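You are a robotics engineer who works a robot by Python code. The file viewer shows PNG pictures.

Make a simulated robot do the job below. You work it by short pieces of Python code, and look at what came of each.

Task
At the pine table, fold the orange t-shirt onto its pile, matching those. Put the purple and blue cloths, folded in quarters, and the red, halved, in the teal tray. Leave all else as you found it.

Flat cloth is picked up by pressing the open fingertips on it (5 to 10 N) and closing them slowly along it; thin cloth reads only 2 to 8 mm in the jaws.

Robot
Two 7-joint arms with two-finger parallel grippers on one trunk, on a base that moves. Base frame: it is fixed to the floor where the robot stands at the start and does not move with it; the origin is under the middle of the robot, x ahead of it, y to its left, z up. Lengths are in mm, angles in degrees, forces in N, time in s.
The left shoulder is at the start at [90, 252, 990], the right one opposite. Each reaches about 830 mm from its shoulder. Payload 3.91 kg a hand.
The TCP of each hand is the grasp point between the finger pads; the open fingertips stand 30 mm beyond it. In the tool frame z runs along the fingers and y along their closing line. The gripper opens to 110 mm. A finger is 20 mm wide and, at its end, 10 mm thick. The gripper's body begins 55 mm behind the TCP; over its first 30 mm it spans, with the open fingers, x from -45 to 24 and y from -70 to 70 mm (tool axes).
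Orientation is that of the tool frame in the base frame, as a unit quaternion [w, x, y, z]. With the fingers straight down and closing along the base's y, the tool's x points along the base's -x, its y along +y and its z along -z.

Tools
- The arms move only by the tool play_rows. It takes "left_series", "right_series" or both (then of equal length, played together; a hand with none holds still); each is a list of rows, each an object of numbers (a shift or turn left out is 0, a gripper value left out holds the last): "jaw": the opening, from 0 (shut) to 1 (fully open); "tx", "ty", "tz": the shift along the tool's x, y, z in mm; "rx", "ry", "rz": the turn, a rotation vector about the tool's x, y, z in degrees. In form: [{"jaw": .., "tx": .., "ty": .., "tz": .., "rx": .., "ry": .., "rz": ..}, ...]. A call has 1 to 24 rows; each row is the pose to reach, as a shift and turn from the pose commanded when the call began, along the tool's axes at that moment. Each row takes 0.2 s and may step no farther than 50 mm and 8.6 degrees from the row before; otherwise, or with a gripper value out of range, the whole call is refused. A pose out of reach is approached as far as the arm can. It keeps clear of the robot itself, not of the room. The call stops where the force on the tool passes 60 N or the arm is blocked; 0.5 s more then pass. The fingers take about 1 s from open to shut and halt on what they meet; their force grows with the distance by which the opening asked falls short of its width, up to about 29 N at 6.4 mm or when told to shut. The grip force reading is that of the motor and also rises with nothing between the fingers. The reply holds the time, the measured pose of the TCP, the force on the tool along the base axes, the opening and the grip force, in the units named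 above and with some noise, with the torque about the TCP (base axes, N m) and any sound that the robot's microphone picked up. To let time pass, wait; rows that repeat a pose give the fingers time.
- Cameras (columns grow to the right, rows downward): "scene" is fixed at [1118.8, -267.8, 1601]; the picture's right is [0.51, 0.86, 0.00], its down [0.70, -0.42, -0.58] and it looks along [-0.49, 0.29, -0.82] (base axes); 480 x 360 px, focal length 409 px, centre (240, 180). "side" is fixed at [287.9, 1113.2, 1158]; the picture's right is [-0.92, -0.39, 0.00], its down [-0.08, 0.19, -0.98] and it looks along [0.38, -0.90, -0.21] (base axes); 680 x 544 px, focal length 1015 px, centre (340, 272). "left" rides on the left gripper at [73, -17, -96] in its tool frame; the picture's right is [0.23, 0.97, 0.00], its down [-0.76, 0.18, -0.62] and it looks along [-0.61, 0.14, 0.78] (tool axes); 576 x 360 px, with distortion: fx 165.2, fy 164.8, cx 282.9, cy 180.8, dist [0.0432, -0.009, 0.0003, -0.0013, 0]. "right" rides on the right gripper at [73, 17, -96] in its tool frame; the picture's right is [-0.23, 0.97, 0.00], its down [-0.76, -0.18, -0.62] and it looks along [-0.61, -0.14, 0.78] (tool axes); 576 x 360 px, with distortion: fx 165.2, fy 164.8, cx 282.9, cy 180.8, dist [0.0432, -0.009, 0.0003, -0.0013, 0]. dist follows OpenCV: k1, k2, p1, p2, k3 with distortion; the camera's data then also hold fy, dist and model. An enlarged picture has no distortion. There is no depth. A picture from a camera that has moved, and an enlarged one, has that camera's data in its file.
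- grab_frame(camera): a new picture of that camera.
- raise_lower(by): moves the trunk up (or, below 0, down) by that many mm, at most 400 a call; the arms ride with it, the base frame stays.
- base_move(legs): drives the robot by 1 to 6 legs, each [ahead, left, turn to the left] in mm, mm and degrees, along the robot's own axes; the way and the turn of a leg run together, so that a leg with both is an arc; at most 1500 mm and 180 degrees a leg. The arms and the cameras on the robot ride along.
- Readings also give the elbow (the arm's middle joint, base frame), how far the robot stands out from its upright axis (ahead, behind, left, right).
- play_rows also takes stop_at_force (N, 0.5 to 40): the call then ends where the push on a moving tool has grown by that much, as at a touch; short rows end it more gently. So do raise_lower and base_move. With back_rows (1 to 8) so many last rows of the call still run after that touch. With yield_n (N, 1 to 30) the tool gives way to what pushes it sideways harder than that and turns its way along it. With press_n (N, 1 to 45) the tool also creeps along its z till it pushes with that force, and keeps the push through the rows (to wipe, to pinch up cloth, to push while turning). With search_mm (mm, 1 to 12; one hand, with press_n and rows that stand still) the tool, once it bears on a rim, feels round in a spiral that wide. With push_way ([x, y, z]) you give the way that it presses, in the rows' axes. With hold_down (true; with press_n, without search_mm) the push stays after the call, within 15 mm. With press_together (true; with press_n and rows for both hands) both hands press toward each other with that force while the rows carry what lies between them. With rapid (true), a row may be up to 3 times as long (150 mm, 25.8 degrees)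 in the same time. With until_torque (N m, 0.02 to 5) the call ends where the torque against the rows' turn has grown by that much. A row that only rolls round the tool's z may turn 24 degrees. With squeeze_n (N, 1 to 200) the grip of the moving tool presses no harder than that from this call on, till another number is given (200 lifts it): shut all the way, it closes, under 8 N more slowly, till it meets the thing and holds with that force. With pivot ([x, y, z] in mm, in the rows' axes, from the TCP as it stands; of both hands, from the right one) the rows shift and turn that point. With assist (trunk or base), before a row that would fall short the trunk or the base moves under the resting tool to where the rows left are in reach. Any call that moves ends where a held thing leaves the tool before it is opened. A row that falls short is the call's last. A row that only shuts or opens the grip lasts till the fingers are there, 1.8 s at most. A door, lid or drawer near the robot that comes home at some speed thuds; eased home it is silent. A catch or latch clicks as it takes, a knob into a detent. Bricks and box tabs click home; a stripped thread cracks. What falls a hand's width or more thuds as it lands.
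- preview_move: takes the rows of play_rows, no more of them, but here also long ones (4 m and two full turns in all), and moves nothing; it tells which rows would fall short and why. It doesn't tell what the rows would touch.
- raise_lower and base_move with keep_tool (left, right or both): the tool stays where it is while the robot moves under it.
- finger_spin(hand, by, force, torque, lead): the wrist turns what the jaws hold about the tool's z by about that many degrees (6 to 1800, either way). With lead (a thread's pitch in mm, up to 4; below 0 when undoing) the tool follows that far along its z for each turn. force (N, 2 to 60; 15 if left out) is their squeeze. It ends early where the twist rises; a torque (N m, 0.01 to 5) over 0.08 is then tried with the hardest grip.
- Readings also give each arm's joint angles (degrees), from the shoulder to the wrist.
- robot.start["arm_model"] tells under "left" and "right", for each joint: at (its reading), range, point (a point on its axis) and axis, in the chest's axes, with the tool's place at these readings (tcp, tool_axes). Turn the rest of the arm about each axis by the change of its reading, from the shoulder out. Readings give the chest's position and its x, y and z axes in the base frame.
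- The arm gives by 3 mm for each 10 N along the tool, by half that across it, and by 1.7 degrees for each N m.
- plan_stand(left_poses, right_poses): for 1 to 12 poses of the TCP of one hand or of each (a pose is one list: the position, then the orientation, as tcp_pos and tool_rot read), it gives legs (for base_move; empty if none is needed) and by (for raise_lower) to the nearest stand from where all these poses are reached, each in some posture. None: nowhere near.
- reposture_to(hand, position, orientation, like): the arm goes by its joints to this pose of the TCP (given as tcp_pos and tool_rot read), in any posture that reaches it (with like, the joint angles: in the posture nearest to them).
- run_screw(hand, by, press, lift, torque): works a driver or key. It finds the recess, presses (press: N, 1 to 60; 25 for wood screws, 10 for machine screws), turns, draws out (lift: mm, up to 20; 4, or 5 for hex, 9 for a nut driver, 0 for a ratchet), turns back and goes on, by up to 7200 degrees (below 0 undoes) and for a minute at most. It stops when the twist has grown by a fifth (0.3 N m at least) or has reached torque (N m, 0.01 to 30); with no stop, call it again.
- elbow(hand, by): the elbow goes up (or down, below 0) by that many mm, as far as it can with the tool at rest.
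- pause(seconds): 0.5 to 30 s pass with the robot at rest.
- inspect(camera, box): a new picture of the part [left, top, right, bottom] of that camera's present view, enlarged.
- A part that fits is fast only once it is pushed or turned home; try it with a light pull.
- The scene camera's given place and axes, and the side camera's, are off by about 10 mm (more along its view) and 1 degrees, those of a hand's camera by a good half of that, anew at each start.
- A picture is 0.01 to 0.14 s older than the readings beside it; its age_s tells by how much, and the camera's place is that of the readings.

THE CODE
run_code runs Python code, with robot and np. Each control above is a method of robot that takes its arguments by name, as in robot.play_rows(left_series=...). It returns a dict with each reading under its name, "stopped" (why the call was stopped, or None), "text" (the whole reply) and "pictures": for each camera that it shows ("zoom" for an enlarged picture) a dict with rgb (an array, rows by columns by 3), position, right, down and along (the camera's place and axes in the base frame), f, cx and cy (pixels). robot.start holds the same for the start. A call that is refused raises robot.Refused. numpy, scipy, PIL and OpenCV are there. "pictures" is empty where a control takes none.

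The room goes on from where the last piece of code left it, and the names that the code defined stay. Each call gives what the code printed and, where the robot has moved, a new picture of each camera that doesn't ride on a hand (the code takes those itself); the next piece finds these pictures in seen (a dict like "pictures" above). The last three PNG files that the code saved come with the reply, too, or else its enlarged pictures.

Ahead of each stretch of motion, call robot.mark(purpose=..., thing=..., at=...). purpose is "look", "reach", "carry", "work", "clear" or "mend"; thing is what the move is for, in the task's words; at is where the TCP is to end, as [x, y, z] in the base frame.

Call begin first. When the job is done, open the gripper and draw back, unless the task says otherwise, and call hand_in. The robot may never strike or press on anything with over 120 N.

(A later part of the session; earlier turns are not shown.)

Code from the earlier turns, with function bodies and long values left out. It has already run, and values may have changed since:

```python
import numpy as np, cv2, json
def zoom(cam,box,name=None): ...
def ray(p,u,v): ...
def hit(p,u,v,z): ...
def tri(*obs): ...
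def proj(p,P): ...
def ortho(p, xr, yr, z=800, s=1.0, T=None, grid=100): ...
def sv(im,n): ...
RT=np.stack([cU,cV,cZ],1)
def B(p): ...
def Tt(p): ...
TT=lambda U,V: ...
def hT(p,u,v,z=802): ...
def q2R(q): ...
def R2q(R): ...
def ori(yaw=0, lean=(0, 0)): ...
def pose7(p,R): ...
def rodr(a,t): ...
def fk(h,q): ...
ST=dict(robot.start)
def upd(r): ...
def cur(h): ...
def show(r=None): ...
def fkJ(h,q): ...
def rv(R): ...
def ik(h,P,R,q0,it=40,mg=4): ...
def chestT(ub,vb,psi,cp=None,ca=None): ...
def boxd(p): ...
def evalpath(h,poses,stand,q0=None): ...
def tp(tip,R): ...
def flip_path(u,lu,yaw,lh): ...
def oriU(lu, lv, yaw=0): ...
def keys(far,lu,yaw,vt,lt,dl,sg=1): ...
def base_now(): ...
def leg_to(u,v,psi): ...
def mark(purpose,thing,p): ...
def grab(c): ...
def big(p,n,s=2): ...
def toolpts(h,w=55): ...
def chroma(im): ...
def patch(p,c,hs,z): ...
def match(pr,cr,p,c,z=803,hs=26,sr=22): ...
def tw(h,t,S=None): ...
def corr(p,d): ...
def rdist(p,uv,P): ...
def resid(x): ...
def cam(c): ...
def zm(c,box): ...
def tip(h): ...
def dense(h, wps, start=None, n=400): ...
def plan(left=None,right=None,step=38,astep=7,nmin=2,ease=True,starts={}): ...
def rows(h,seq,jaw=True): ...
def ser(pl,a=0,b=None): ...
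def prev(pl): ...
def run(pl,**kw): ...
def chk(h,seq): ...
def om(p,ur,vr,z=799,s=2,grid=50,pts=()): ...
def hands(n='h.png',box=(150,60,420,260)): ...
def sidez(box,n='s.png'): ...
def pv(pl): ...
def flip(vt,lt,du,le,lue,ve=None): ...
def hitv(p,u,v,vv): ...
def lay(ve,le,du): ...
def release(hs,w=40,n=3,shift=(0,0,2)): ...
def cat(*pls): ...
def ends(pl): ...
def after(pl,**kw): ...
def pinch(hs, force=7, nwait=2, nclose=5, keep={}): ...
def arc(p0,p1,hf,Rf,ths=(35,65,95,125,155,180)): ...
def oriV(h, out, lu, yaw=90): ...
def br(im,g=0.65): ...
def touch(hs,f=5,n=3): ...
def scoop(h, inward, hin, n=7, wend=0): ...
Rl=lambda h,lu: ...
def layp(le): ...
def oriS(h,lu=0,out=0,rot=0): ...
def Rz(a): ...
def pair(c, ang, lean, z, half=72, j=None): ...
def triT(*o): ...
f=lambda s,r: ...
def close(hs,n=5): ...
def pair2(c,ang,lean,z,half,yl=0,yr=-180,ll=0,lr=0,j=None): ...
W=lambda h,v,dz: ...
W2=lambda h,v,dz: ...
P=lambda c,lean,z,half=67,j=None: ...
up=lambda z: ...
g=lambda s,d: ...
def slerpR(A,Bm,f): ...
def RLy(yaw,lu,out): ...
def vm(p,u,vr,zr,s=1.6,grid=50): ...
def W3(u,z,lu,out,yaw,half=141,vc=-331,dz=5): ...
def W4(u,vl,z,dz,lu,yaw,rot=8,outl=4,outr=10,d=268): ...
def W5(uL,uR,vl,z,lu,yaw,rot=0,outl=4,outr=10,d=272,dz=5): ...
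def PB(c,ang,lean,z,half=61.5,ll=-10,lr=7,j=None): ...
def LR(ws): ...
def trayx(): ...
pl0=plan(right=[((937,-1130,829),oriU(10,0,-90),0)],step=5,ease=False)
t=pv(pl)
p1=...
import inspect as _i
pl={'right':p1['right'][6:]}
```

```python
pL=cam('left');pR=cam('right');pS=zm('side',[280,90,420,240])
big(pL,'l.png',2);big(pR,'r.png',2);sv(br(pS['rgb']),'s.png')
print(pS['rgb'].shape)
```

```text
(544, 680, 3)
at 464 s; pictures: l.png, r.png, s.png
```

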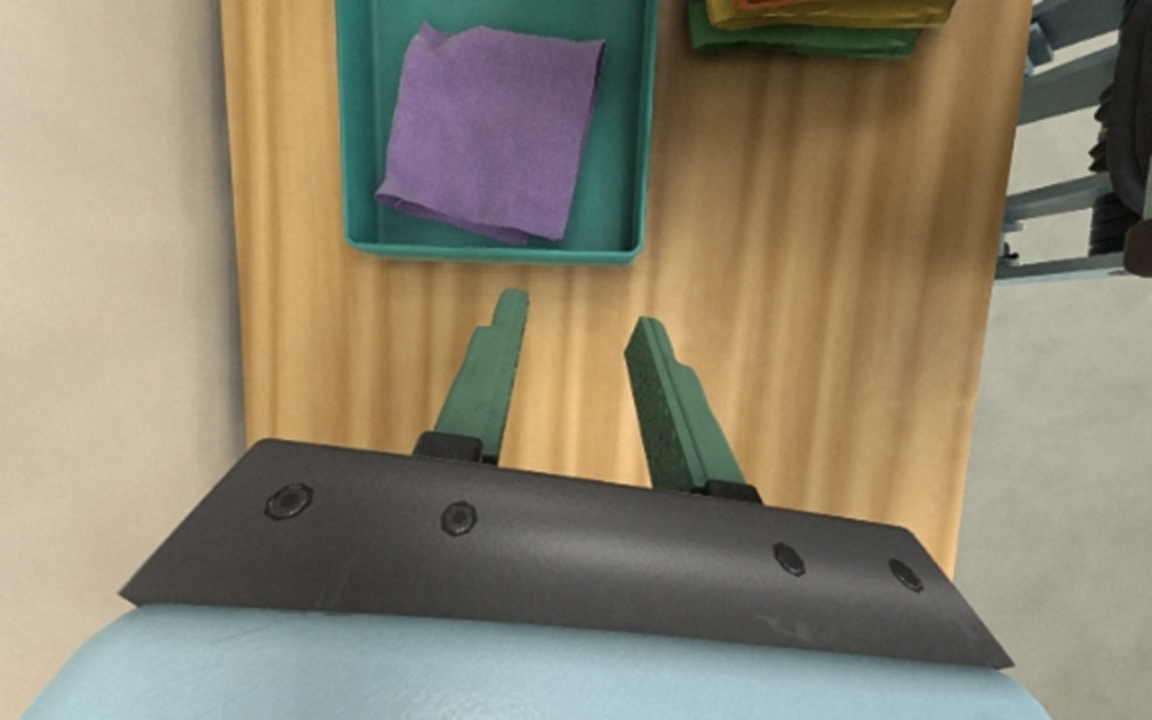

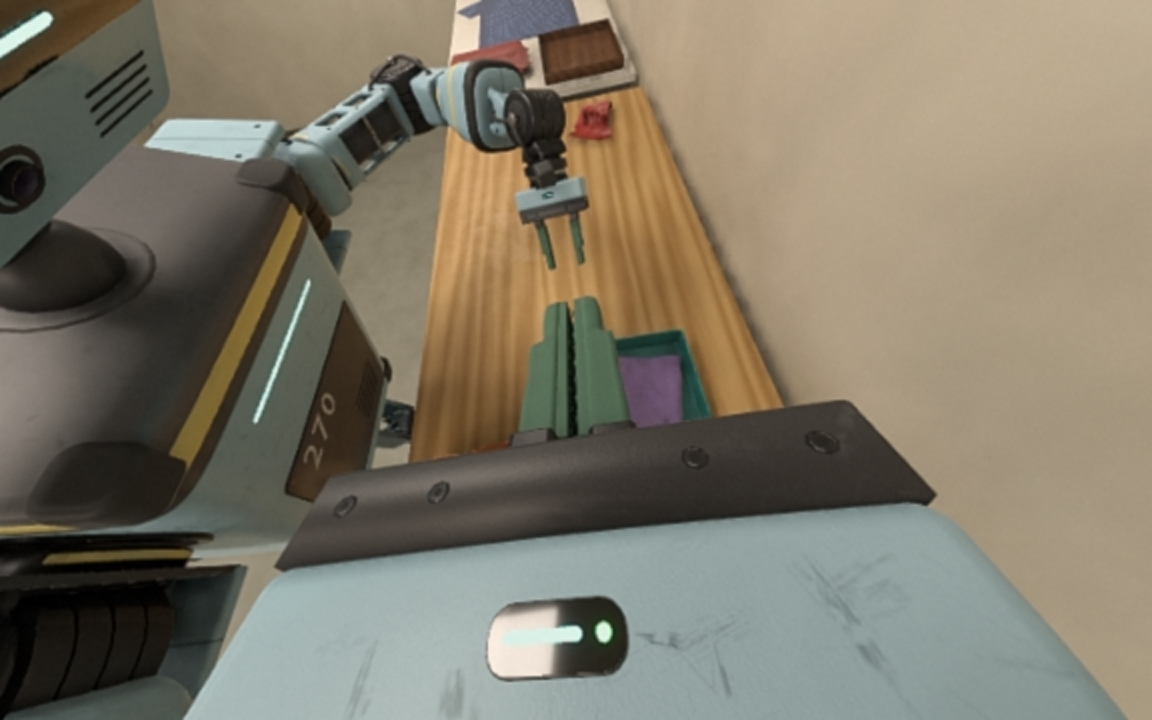

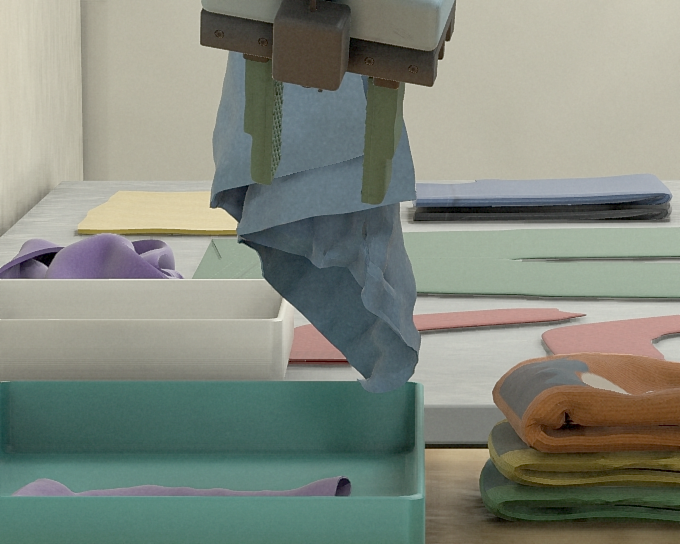

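```python
pc=cam('scene')
print(Tt(pc['position']))
for bv in(-340,-280,-240):
    o=[]
    for z in(1340,1100,1000,870):
        a,b=proj(pc,B([652,bv-124,z])[None]);o.append((int(a[0]),int(b[0])))
    print(bv,o)
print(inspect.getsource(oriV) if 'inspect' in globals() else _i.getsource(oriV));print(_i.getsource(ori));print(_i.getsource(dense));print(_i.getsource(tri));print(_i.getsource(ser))
```

```text
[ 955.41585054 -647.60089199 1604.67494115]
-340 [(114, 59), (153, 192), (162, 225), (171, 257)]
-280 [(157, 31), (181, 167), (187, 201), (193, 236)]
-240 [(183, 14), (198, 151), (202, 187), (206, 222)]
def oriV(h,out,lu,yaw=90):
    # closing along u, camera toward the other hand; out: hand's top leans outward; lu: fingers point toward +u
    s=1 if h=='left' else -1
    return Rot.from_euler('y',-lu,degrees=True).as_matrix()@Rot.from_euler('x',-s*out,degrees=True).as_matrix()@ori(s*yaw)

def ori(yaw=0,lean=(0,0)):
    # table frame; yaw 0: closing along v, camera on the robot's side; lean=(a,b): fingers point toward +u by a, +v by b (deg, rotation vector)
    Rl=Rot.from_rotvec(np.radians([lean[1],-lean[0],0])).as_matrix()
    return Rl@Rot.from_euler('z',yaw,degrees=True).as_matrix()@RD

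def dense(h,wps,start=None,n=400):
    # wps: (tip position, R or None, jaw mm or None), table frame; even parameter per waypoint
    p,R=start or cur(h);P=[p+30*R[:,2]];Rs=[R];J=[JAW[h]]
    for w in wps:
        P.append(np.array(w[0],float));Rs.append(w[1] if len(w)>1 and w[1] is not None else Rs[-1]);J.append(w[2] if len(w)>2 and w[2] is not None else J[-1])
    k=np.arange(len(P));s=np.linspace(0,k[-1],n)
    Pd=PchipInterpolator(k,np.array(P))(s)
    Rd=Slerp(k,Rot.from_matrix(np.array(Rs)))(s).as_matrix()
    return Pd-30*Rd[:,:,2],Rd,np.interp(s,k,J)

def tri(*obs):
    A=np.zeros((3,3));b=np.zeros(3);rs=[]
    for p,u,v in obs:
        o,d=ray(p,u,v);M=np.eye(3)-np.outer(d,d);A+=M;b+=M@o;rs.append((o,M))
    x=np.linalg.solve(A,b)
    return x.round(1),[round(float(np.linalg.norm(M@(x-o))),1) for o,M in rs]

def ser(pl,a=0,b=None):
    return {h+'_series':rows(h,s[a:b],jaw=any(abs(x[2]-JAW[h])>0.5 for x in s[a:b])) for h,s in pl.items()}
at 466 s; pictures: none, as the robot has not moved
```

```python
mark('mend','blue cloth',(652,-434,1340))
r=upd(robot.base_move(legs=[leg_to(200,-310,0)]));show(r)
print(trayx())
```

```text
left tcp [ 634.3  -54.2 1037. ] tip [ 636.2  -71.  1012.2] z [ 0.07 -0.56 -0.83] y [-0.98  0.13 -0.17] F [-0.1 -0.8  0.7] w 43.4 g 0.0 q [99.9, 69.5, -78.0, 115.9, -70.1, 67.1, -59.2]
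right tcp [ 652.  -452.4 1351.8] tip [ 652.6 -424.6 1340.4] z [ 0.02  0.93 -0.38] y [1.   0.01 0.08] F [ 0.5 -0.7  1.7] w 1.6 g 29.6 q [109.4, 48.5, -46.2, 98.7, -48.5, 72.6, -31.5]
base [ 203. -306.] hd 0.7 t 473.7 chest [ 230. -307. 1202.]
(np.int64(231), np.int64(371), np.int64(251), np.int64(348))
at 474 s; pictures: scene, side
```

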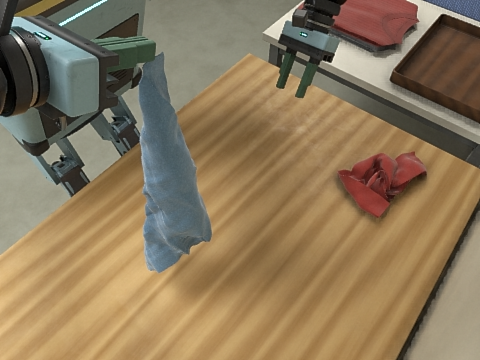

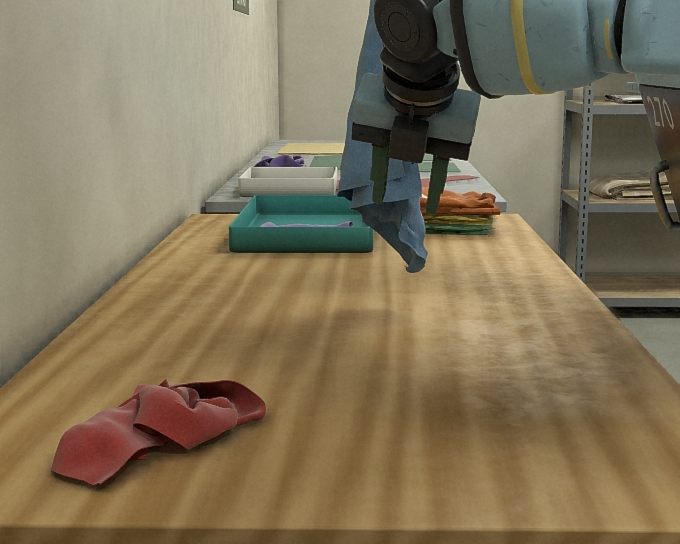

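```python
import time;time.sleep(2)
pc=zm('scene',[60,20,280,290]);pS=zm('side',[280,0,560,300]);pL=cam('left')
sv(br(pc['rgb']),'c.png');sv(br(pS['rgb']),'s.png');big(pL,'l.png',2)
```

```text
at 476 s; pictures: c.png, s.png, l.png
```

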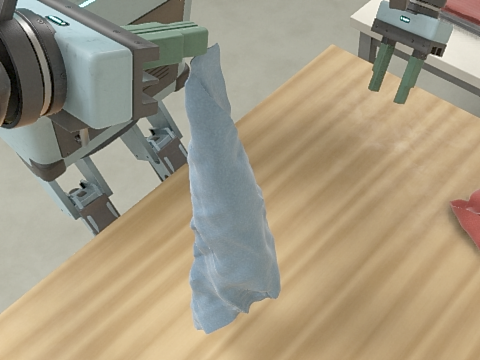

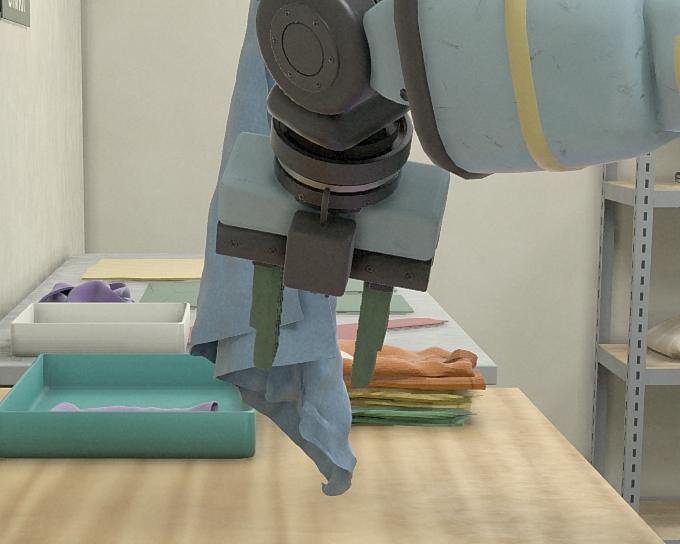

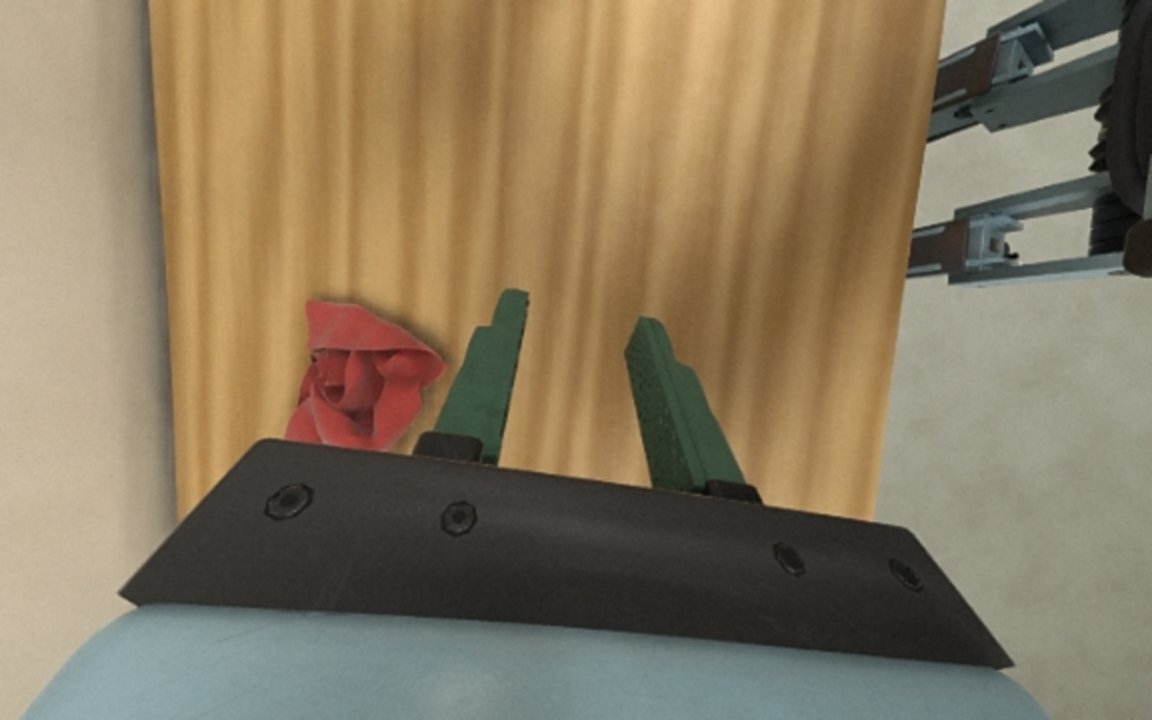

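```python
pS=zm('side',[330,130,450,240]);pc=zm('scene',[120,180,240,285]);pc2=zm('scene',[110,25,210,120])
sv(br(pS['rgb']),'s.png');sv(cv2.resize(br(pc['rgb']),None,fx=1.7,fy=1.7,interpolation=cv2.INTER_CUBIC),'c.png');sv(cv2.resize(br(pc2['rgb']),None,fx=1.7,fy=1.7,interpolation=cv2.INTER_CUBIC),'c2.png')
```

```text
at 476 s; pictures: s.png, c.png, c2.png
```

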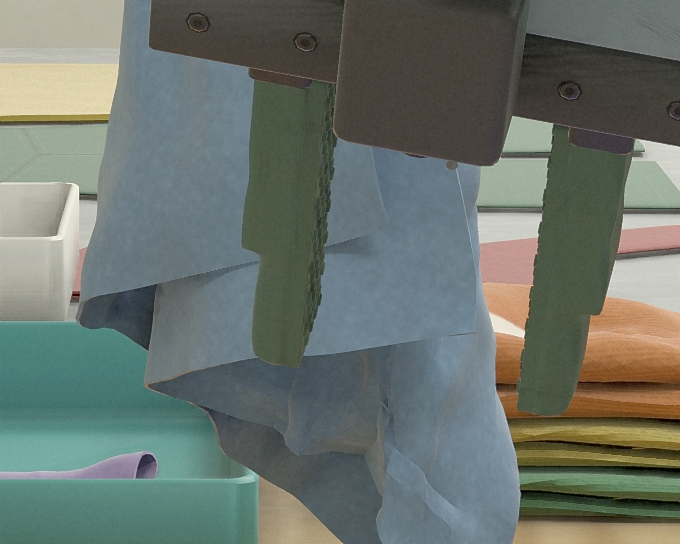

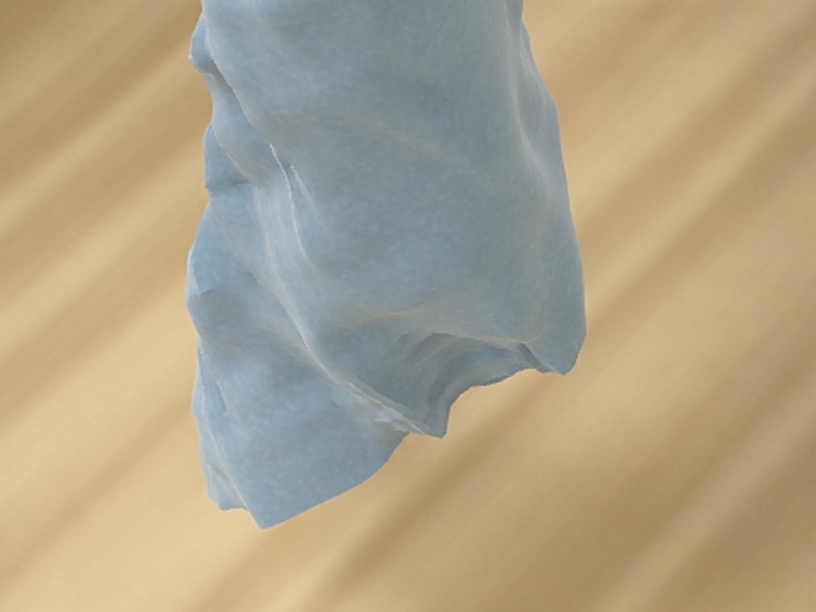

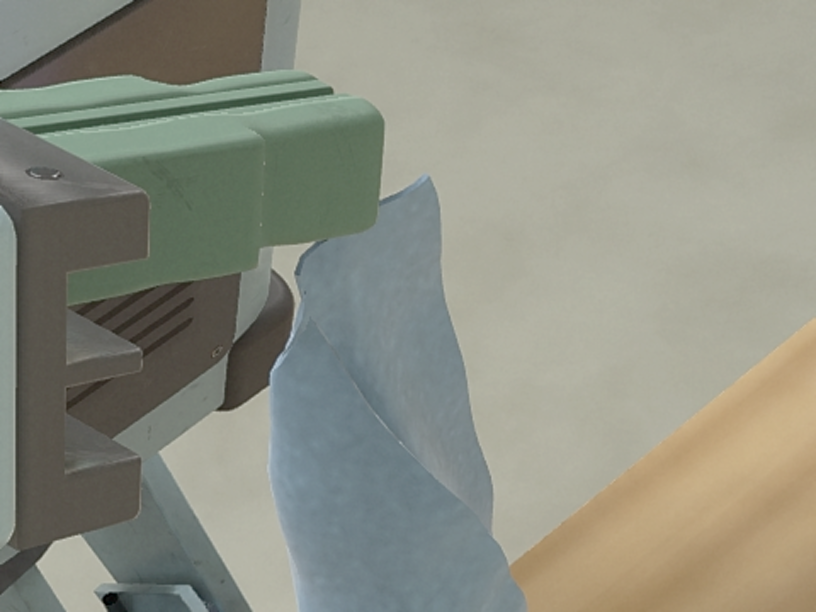

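```python
print(Tt(pS['position']))
for v_ in(-370,-400,-430):
    o,d=ray(pS,476,333);o=Tt(o);d=RT.T@d;t=(v_-o[1])/d[1];print(v_,(o+t*d).round())
for rr,rl in((-50,40),(-60,30),(-70,20),(-80,10)):
  for U in(660,720):
    Rr=oriS('right',5,68,rr);Rl=oriS('left',0,72,rl)
    c=np.array([U-10,-400,1020.])
    d=Rl[:,2].copy();d[2]=0;d/=np.linalg.norm(d)
    pl=plan(left=[(c-110*d+[0,0,10],Rl,34)],right=[((U,-430,1340),Rr,None)])
    pl2=after(pl,left=[(c+22*d,Rl,34)],right=[((U,-430,1340),Rr,None)])
    print(rr,rl,U,pv(pl2))
```

```text
[ 661.23194179  941.32528774 1160.3666319 ]
-370 [ 612. -370.  973.]
-400 [ 611. -400.  968.]
-430 [ 610. -430.  964.]
-50 40 660 (15, 'left hand would fall short: row 8, 9, 10, 11, 15 (row 8: joint 4 at its end (1 is at the shoulder); short by 20.0 mm and 4.0 degrees; another posture of the arm reaches the last pose; with assist the robot looks for a place from w')
-50 40 720 (15, 'every row is in reach')
-60 30 660 (15, 'every row is in reach')
-60 30 720 (15, 'every row is in reach')
-70 20 660 (17, 'every row is in reach')
-70 20 720 (17, 'every row is in reach')
-80 10 660 (18, 'every row is in reach')
-80 10 720 (18, 'every row is in reach')
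at 476 s; pictures: scene, side
```

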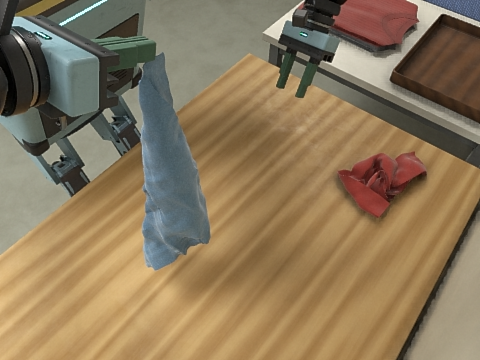

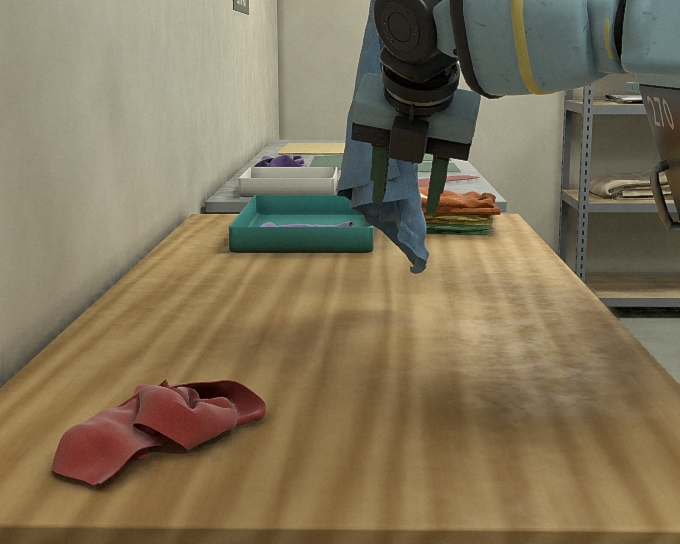

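```python
Rr=oriS('right',5,68,-60);Rl=oriS('left',0,72,30)
pl=plan(left=[((632,-280,1005),Rl,34)],right=[((690,-430,1340),Rr,None)],astep=6)
print(pv(pl))
mark('mend','blue cloth',(632,-280,1005))
run(pl);show()
```

```text
(12, 'every row is in reach')
!! stopped in row 12 (right hand): the held thing left the tool; the commanded pose is now the measured one {'left': 7.6, 'right': 1.3} time_s: 478.2
left_tcp_pos: [665.0, -13.5, 1014.6]
left_tool_rot: [0.195, 0.764, -0.288, 0.544]
left_ft_force: [0.4, -0.8, 1.0]
left_ft_torque: [0.11, 0.15, 0.05]
left_grip_width: 34.4
left_finger_force: 0.1
left_joint angles: [69.3, 52.7, -69.2, 133.2, -142.0, 28.7, 26.3]
left_elbow: [323.0, 332.0, 1056.2]
right_tcp_pos: [777.9, -179.5, 1351.7]
right_tool_rot: [-0.217, 0.729, 0.392, 0.517]
right_ft_force: [0.1, 0.1, -0.1]
right_ft_torque: [0.0, 0.04, 0.0]
right_grip_width: 0.0
right_finger_force: 22.7
right_joint angles: [128.8, 52.2, -63.5, 125.8, -107.6, 70.4, 46.8]
right_elbow: [718.0, -58
left tcp [ 617.3 -247.7 1014.6] tip [ 631.  -272.5 1004.6] z [ 0.46 -0.83 -0.33] y [-0.88 -0.48 -0.02] F [ 0.1 -0.9  1. ] w 34.4 g 0.1 q [69.3, 52.7, -69.2, 133.2, -142.0, 28.7, 26.3]
right tcp [ 664.2 -442.9 1351.7] tip [ 688.3 -428.8 1340.6] z [ 0.8   0.47 -0.37] y [ 0.53 -0.84  0.09] F [ 0.1  0.1 -0.1] w 0.0 g 22.7 q [128.8, 52.2, -63.5, 125.8, -107.6, 70.4, 46.8]
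base [ 203. -306.] hd 0.7 t 478.2 chest [ 230. -306. 1202.]
at 478 s; pictures: scene, side
```

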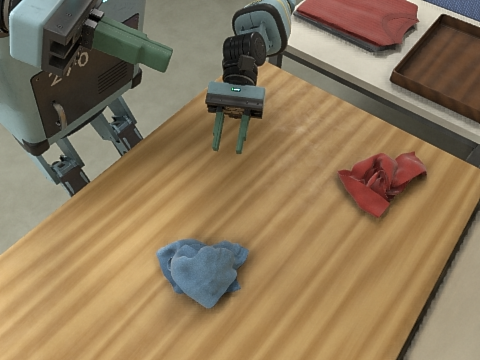

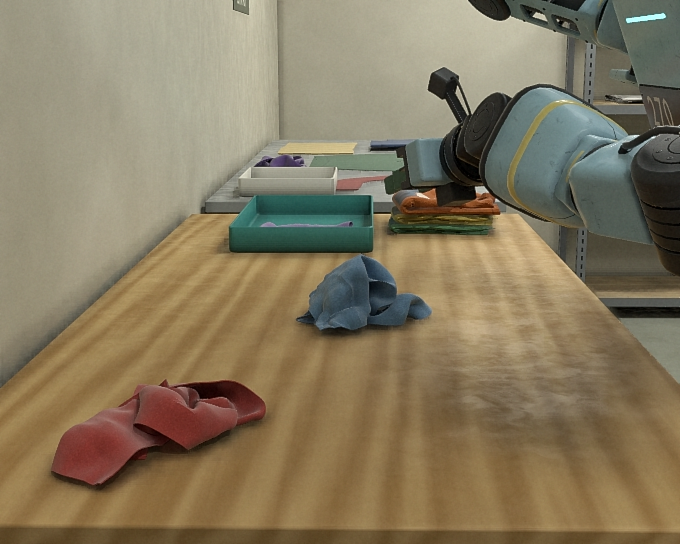

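```python
pc=zm('scene',[145,225,265,315]);pS=zm('side',[285,240,445,345]);pL=cam('left');pR=cam('right')
sv(cv2.resize(br(pc['rgb']),None,fx=2,fy=2,interpolation=cv2.INTER_CUBIC),'c.png');sv(cv2.resize(br(pS['rgb']),None,fx=1.4,fy=1.4,interpolation=cv2.INTER_CUBIC),'s.png')
sv(np.vstack([pL['rgb'],pR['rgb']]),'l.png')
```

```text
at 479 s; pictures: c.png, s.png, l.png
```

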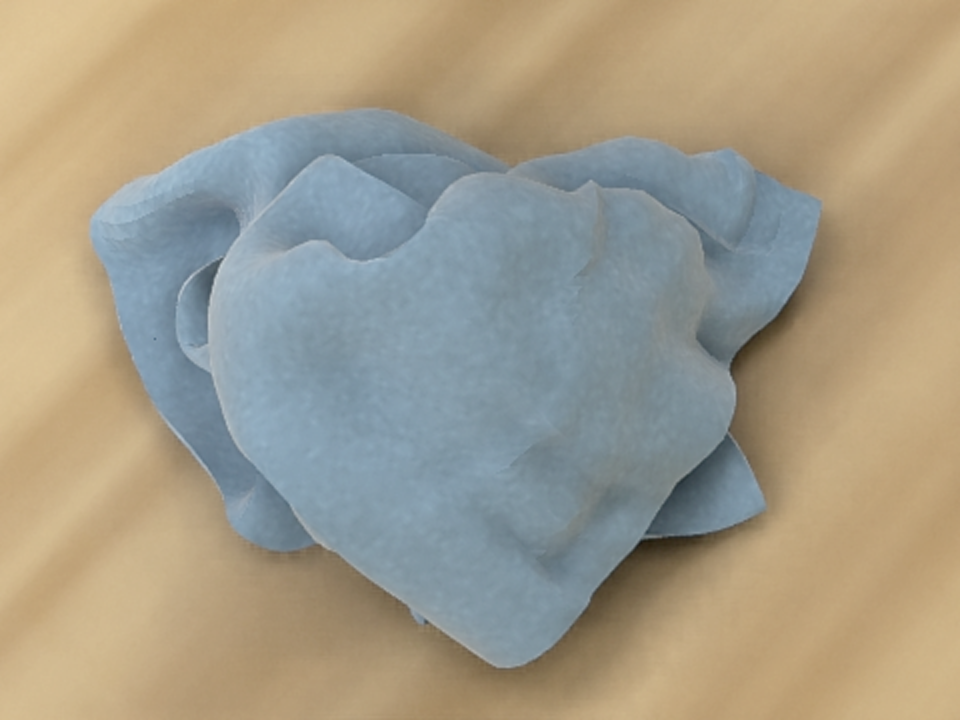

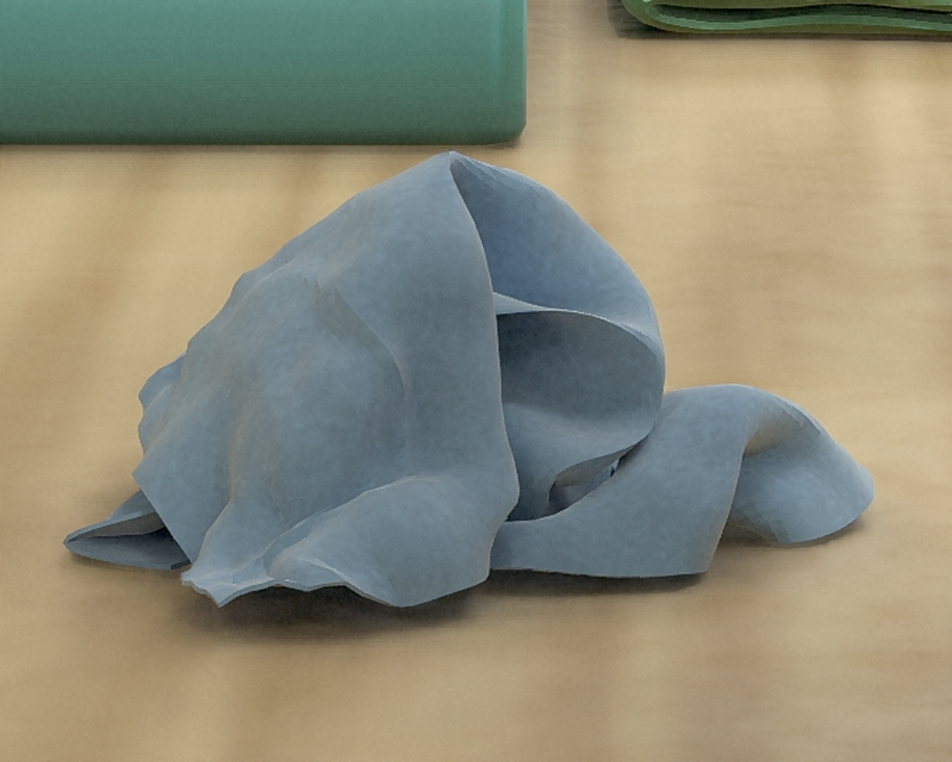

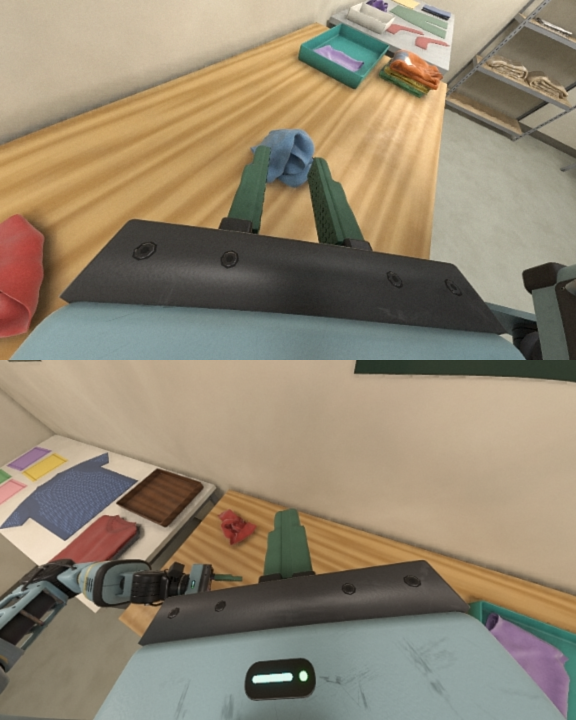

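```python
pL=zm('left',[235,115,335,200])
sv(cv2.resize(br(pL['rgb']),None,fx=2,fy=2,interpolation=cv2.INTER_CUBIC),'l.png')
sv(br(om(pc,(580,860),(-560,-300),z=805,s=3,grid=20)),'o.png')
print(triT((pc,821/2,202/2),(pS,220/1.4,605/1.4)))
print(triT((pc,765/2,510/2),(pS,64/1.4,542/1.4)))
print(triT((pc,330/2,155/2),(pS,452/1.4,152/1.4)))
print(hT(pS,708/1.4,572/1.4,799),hT(pS,870/1.4,510/1.4,805))
```

```text
(array([ 736., -332.,  803.]), [1.1, 1.1])
(array([ 776., -406.,  797.]), [1.1, 1.1])
(array([ 675., -432.,  889.]), [12.4, 12.4])
[ 627. -379.  799.] [ 589. -412.  805.]
at 479 s; pictures: l.png, o.png
```

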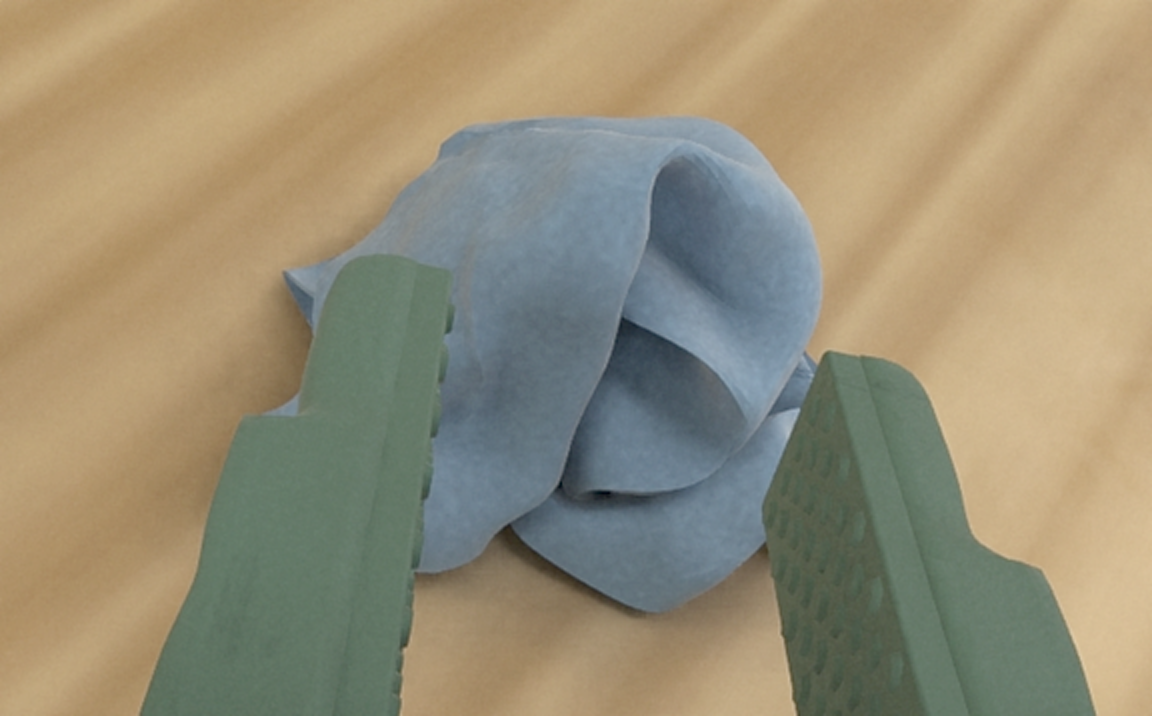

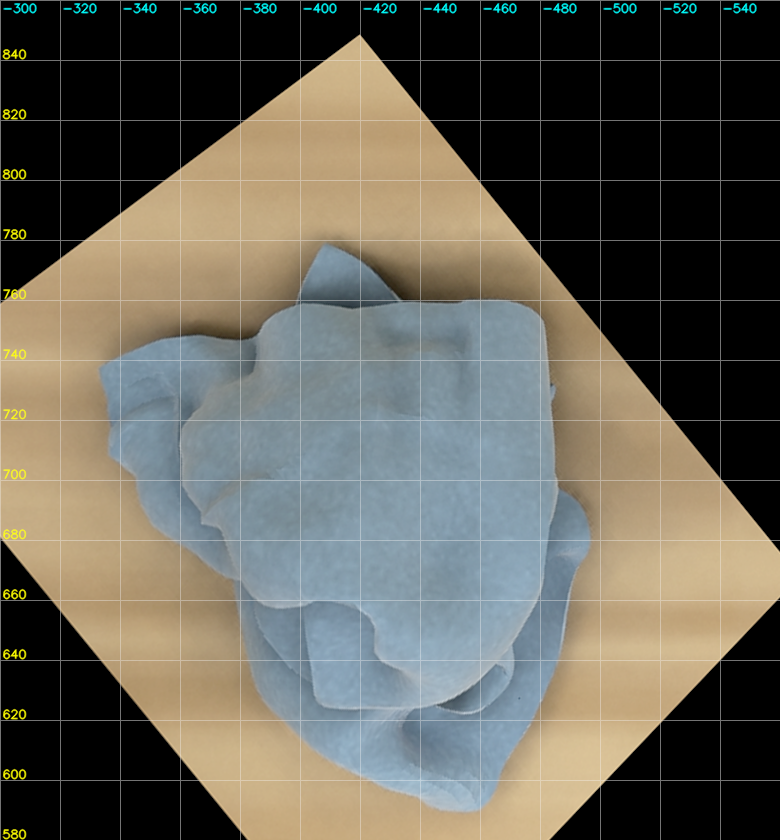

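```python
a=np.radians(237);inw=np.array([np.cos(a),np.sin(a),0])
K=np.array([736,-332,0.])
best=None
for yaw in(147,-33):
    R=ori(yaw,(11*inw[0],11*inw[1]))
    c=K+8*inw
    pl=plan(left=[(c-inw*22+[0,0,900],slerpR(cur('left')[1],R,.8),48),(c-inw*6+[0,0,838],R,48)],right=[((660,-640,1010),oriS('right',0,72,0),34)])
    pl2=after(pl,left=[(c+[0,0,800],R,48)],right=[((660,-640,1010),oriS('right',0,72,0),34)])
    print(yaw,pv(pl2),R[:,2].round(2),R[:,1].round(2))
    if best is None:best=(pl,R)
```

```text
147 (18, 'every row is in reach') [-0.1  -0.16 -0.98] [-0.53 -0.82  0.19]
-33 (27, 'every row is in reach') [-0.1  -0.16 -0.98] [ 0.53  0.82 -0.19]
at 479 s; pictures: scene, side
```

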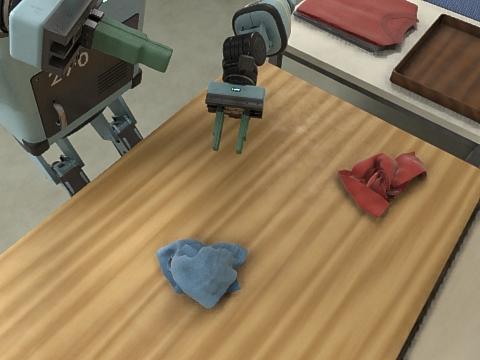

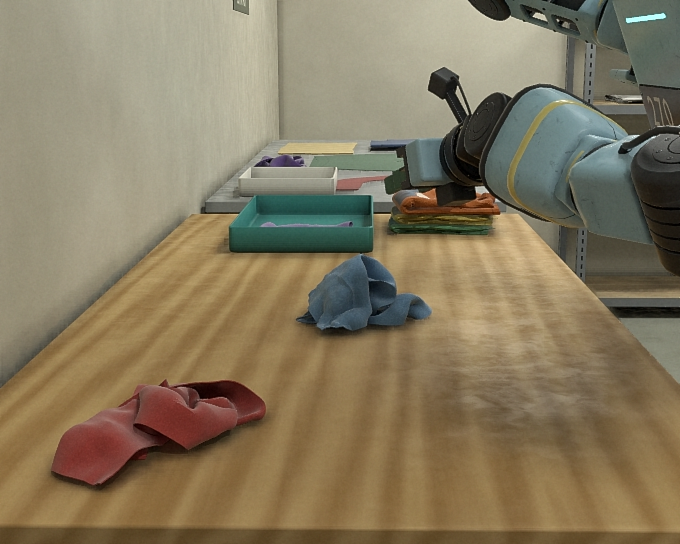

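```python
pl,R=best
mark('mend','blue cloth',c+[0,0,800])
run(pl);show()
pL=zm('left',[200,100,380,230]);pS=zm('side',[285,240,445,345]);pc=zm('scene',[165,195,305,315])
sv(br(pL['rgb']),'l.png');sv(br(pS['rgb']),'s.png');sv(br(om(pL,(660,800),(-420,-280),z=804,s=4,grid=20,pts=[c+24*inw,c-24*inw])),'o.png')
```

```text
left tcp [ 738.7 -328.9  867.7] tip [ 735.8 -333.7  838.2] z [-0.1  -0.16 -0.98] y [-0.53 -0.83  0.19] F [ 0.  -0.8  0.3] w 48.8 g 0.1 q [91.5, 3.3, -83.7, 60.4, -98.9, 80.7, 22.1]
right tcp [ 659.6 -668.3 1018.5] tip [ 659.7 -639.7 1009.4] z [ 0.    0.95 -0.3 ] y [ 1. -0.  0.] F [ 1.2 -0.7  1.6] w 34.8 g 0.1 q [78.2, 74.9, -69.9, 84.6, -22.6, 77.1, -98.5]
base [ 203. -306.] hd 0.7 t 482.4 chest [ 230. -306. 1201.]
at 482 s; pictures: scene, side, l.png, s.png, o.png
```

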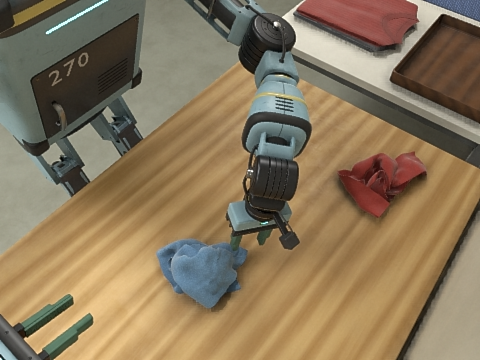

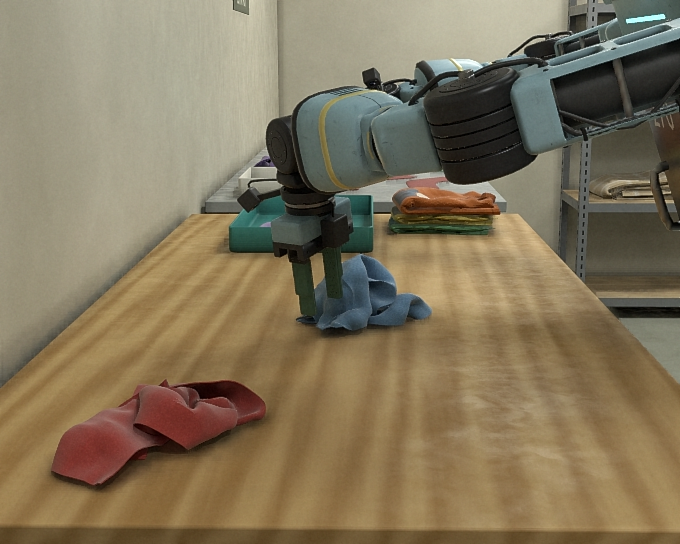

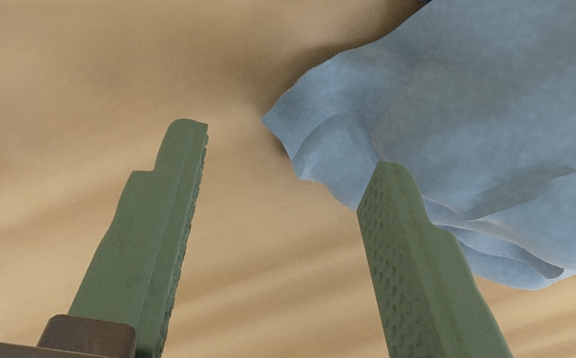

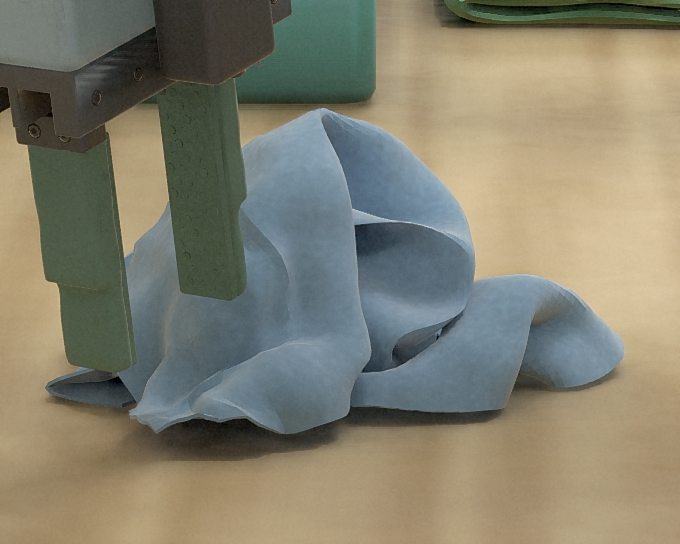

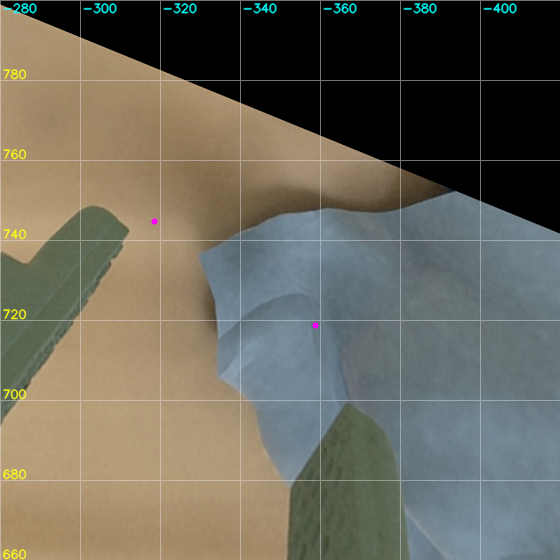

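```python
pl=plan(left=[(c+[0,0,812],R,48)],step=16,ease=False)
run(pl)
r=upd(robot.play_rows(left_series=[{'tz':t} for t in(4,8,12,15)],stop_at_force=3));show(r)
pL=zm('left',[200,100,380,230]);pS=zm('side',[285,260,405,350])
sv(br(pL['rgb']),'l.png');sv(br(pS['rgb']),'s.png')
```

```text
STOPPED: stopped in row 4 (left hand): the force on the tool changed by as much as was asked; the commanded pose now lies on the row's line, as far along as the tool got
left tcp [ 733.3 -335.6  832.6] tip [ 730.1 -340.3  803.2] z [-0.11 -0.16 -0.98] y [-0.54 -0.82  0.19] F [-0.  -0.6  0.8] w 48.8 g 0.0 q [88.7, 0.9, -85.1, 56.0, -99.9, 78.0, 19.7]
right tcp [ 659.5 -668.1 1018.8] tip [ 659.6 -639.6 1009.7] z [ 0.    0.95 -0.3 ] y [ 1. -0.  0.] F [ 1.2 -1.   1.6] w 34.8 g 0.1 q [78.2, 74.9, -69.9, 84.7, -22.6, 77.1, -98.5]
base [ 203. -306.] hd 0.7 t 484.6 chest [ 230. -306. 1201.]
at 485 s; pictures: scene, side, l.png, s.png
```

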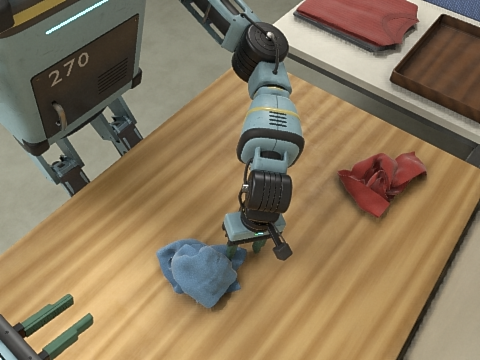

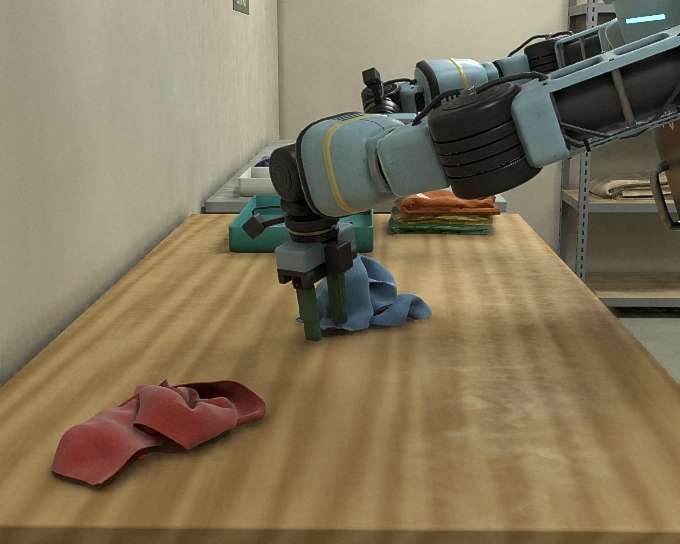

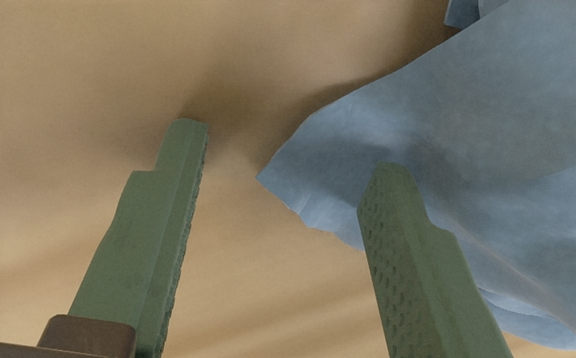

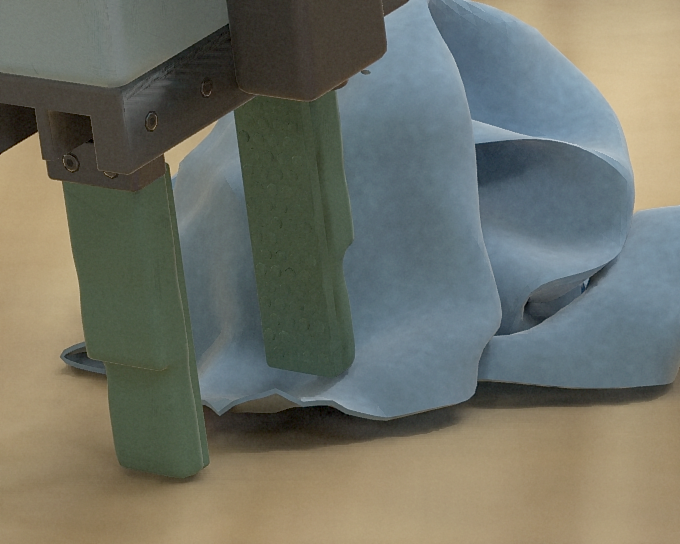

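```python
def scoop2(h,inward,R1,hin,n=7,dz=-0.7):
    p,R0=cur(h);w0=ST[h+'_grip_width'];inward=np.array(inward,float);s=np.sign(R0[:,1]@inward);y=R0[:,1]*s
    t=p+30*R0[:,2];inner=t+y*w0/2;z0=(t-y*w0/2)[2]+dz;o=[]
    for i in range(n):
        R=slerpR(R0,R1,min(1,(i+1)/2));y=R[:,1]*s
        w=w0+(12-w0)*(i+1)/n
        inn=inner.copy();inn[2]=z0+max(hin,w*y[2]);o.append((inn-y*w/2-30*R[:,2],R,w))
    o+=[(o[-1][0]+y*2,R,0)]*3
    return o
R1=ori(147,(5*inw[0],5*inw[1]))
run({'left':scoop2('left',inw,R1,1.5,8)});show()
pL=zm('left',[220,110,360,210]);pS=zm('side',[285,260,405,350])
sv(br(pL['rgb']),'l.png');sv(br(pS['rgb']),'s.png')
```

```text
left tcp [ 720.2 -354.7  828.6] tip [ 718.9 -357.   798.7] z [-0.04 -0.08 -1.  ] y [-0.54 -0.84  0.09] F [ 0.3 -0.6  0.4] w 1.8 g 28.8 q [89.4, -1.9, -88.7, 58.4, -104.6, 78.4, 27.2]
right tcp [ 659.6 -668.1 1018.8] tip [ 659.8 -639.5 1009.7] z [ 0.    0.95 -0.3 ] y [ 1. -0.  0.] F [ 1.4 -0.8  1.6] w 34.8 g 0.1 q [78.2, 74.9, -69.9, 84.7, -22.6, 77.1, -98.5]
base [ 203. -306.] hd 0.7 t 486.8 chest [ 230. -306. 1201.]
at 487 s; pictures: scene, side, l.png, s.png
```

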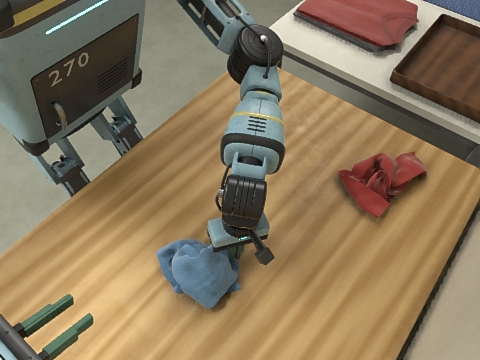

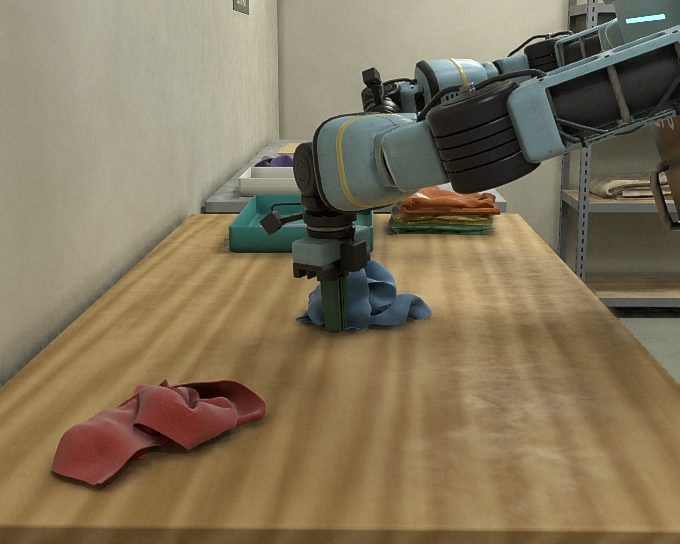

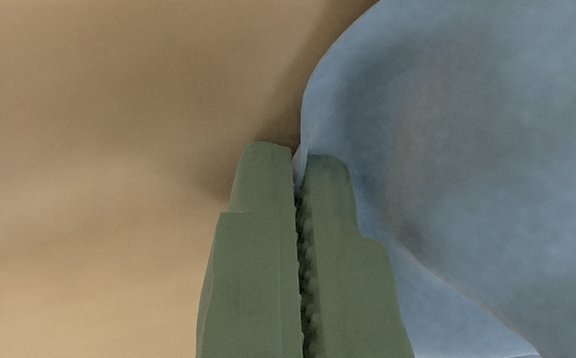

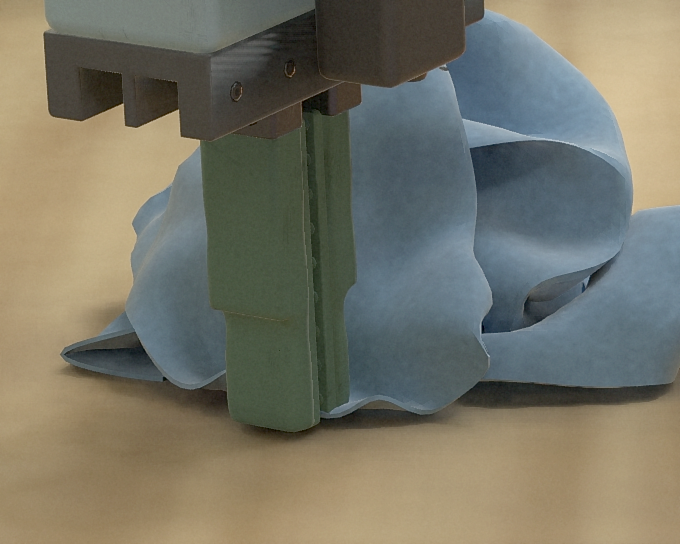

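```python
R2=ori(125,(3*inw[0],3*inw[1]))
pl=plan(left=[((715,-350,880),R2,None)],step=30)
run(pl);show()
pL=zm('left',[240,120,340,200]);pS=zm('side',[290,210,410,320]);pc=zm('scene',[180,180,290,300]);pR=zm('right',[190,60,370,200])
sv(np.vstack([br(pL['rgb']),br(pR['rgb'])]),'l.png');sv(br(pS['rgb']),'s.png');sv(cv2.resize(br(pc['rgb']),None,fx=1.7,fy=1.7,interpolation=cv2.INTER_CUBIC),'c.png')
```

```text
left tcp [ 716.6 -347.9  910.3] tip [ 715.6 -349.1  880.3] z [-0.03 -0.04 -1.  ] y [-0.82 -0.58  0.05] F [ 0.3 -0.9  0.3] w 1.8 g 28.9 q [97.2, 1.3, -87.1, 68.0, -100.4, 86.1, 11.0]
right tcp [ 659.6 -668.1 1018.7] tip [ 659.8 -639.5 1009.6] z [ 0.    0.95 -0.3 ] y [ 1. -0.  0.] F [ 1.3 -0.9  1.5] w 34.8 g 0.1 q [78.2, 74.9, -69.9, 84.7, -22.6, 77.1, -98.5]
base [ 203. -306.] hd 0.7 t 488.3 chest [ 230. -306. 1201.]
at 488 s; pictures: scene, side, l.png, s.png, c.png
```

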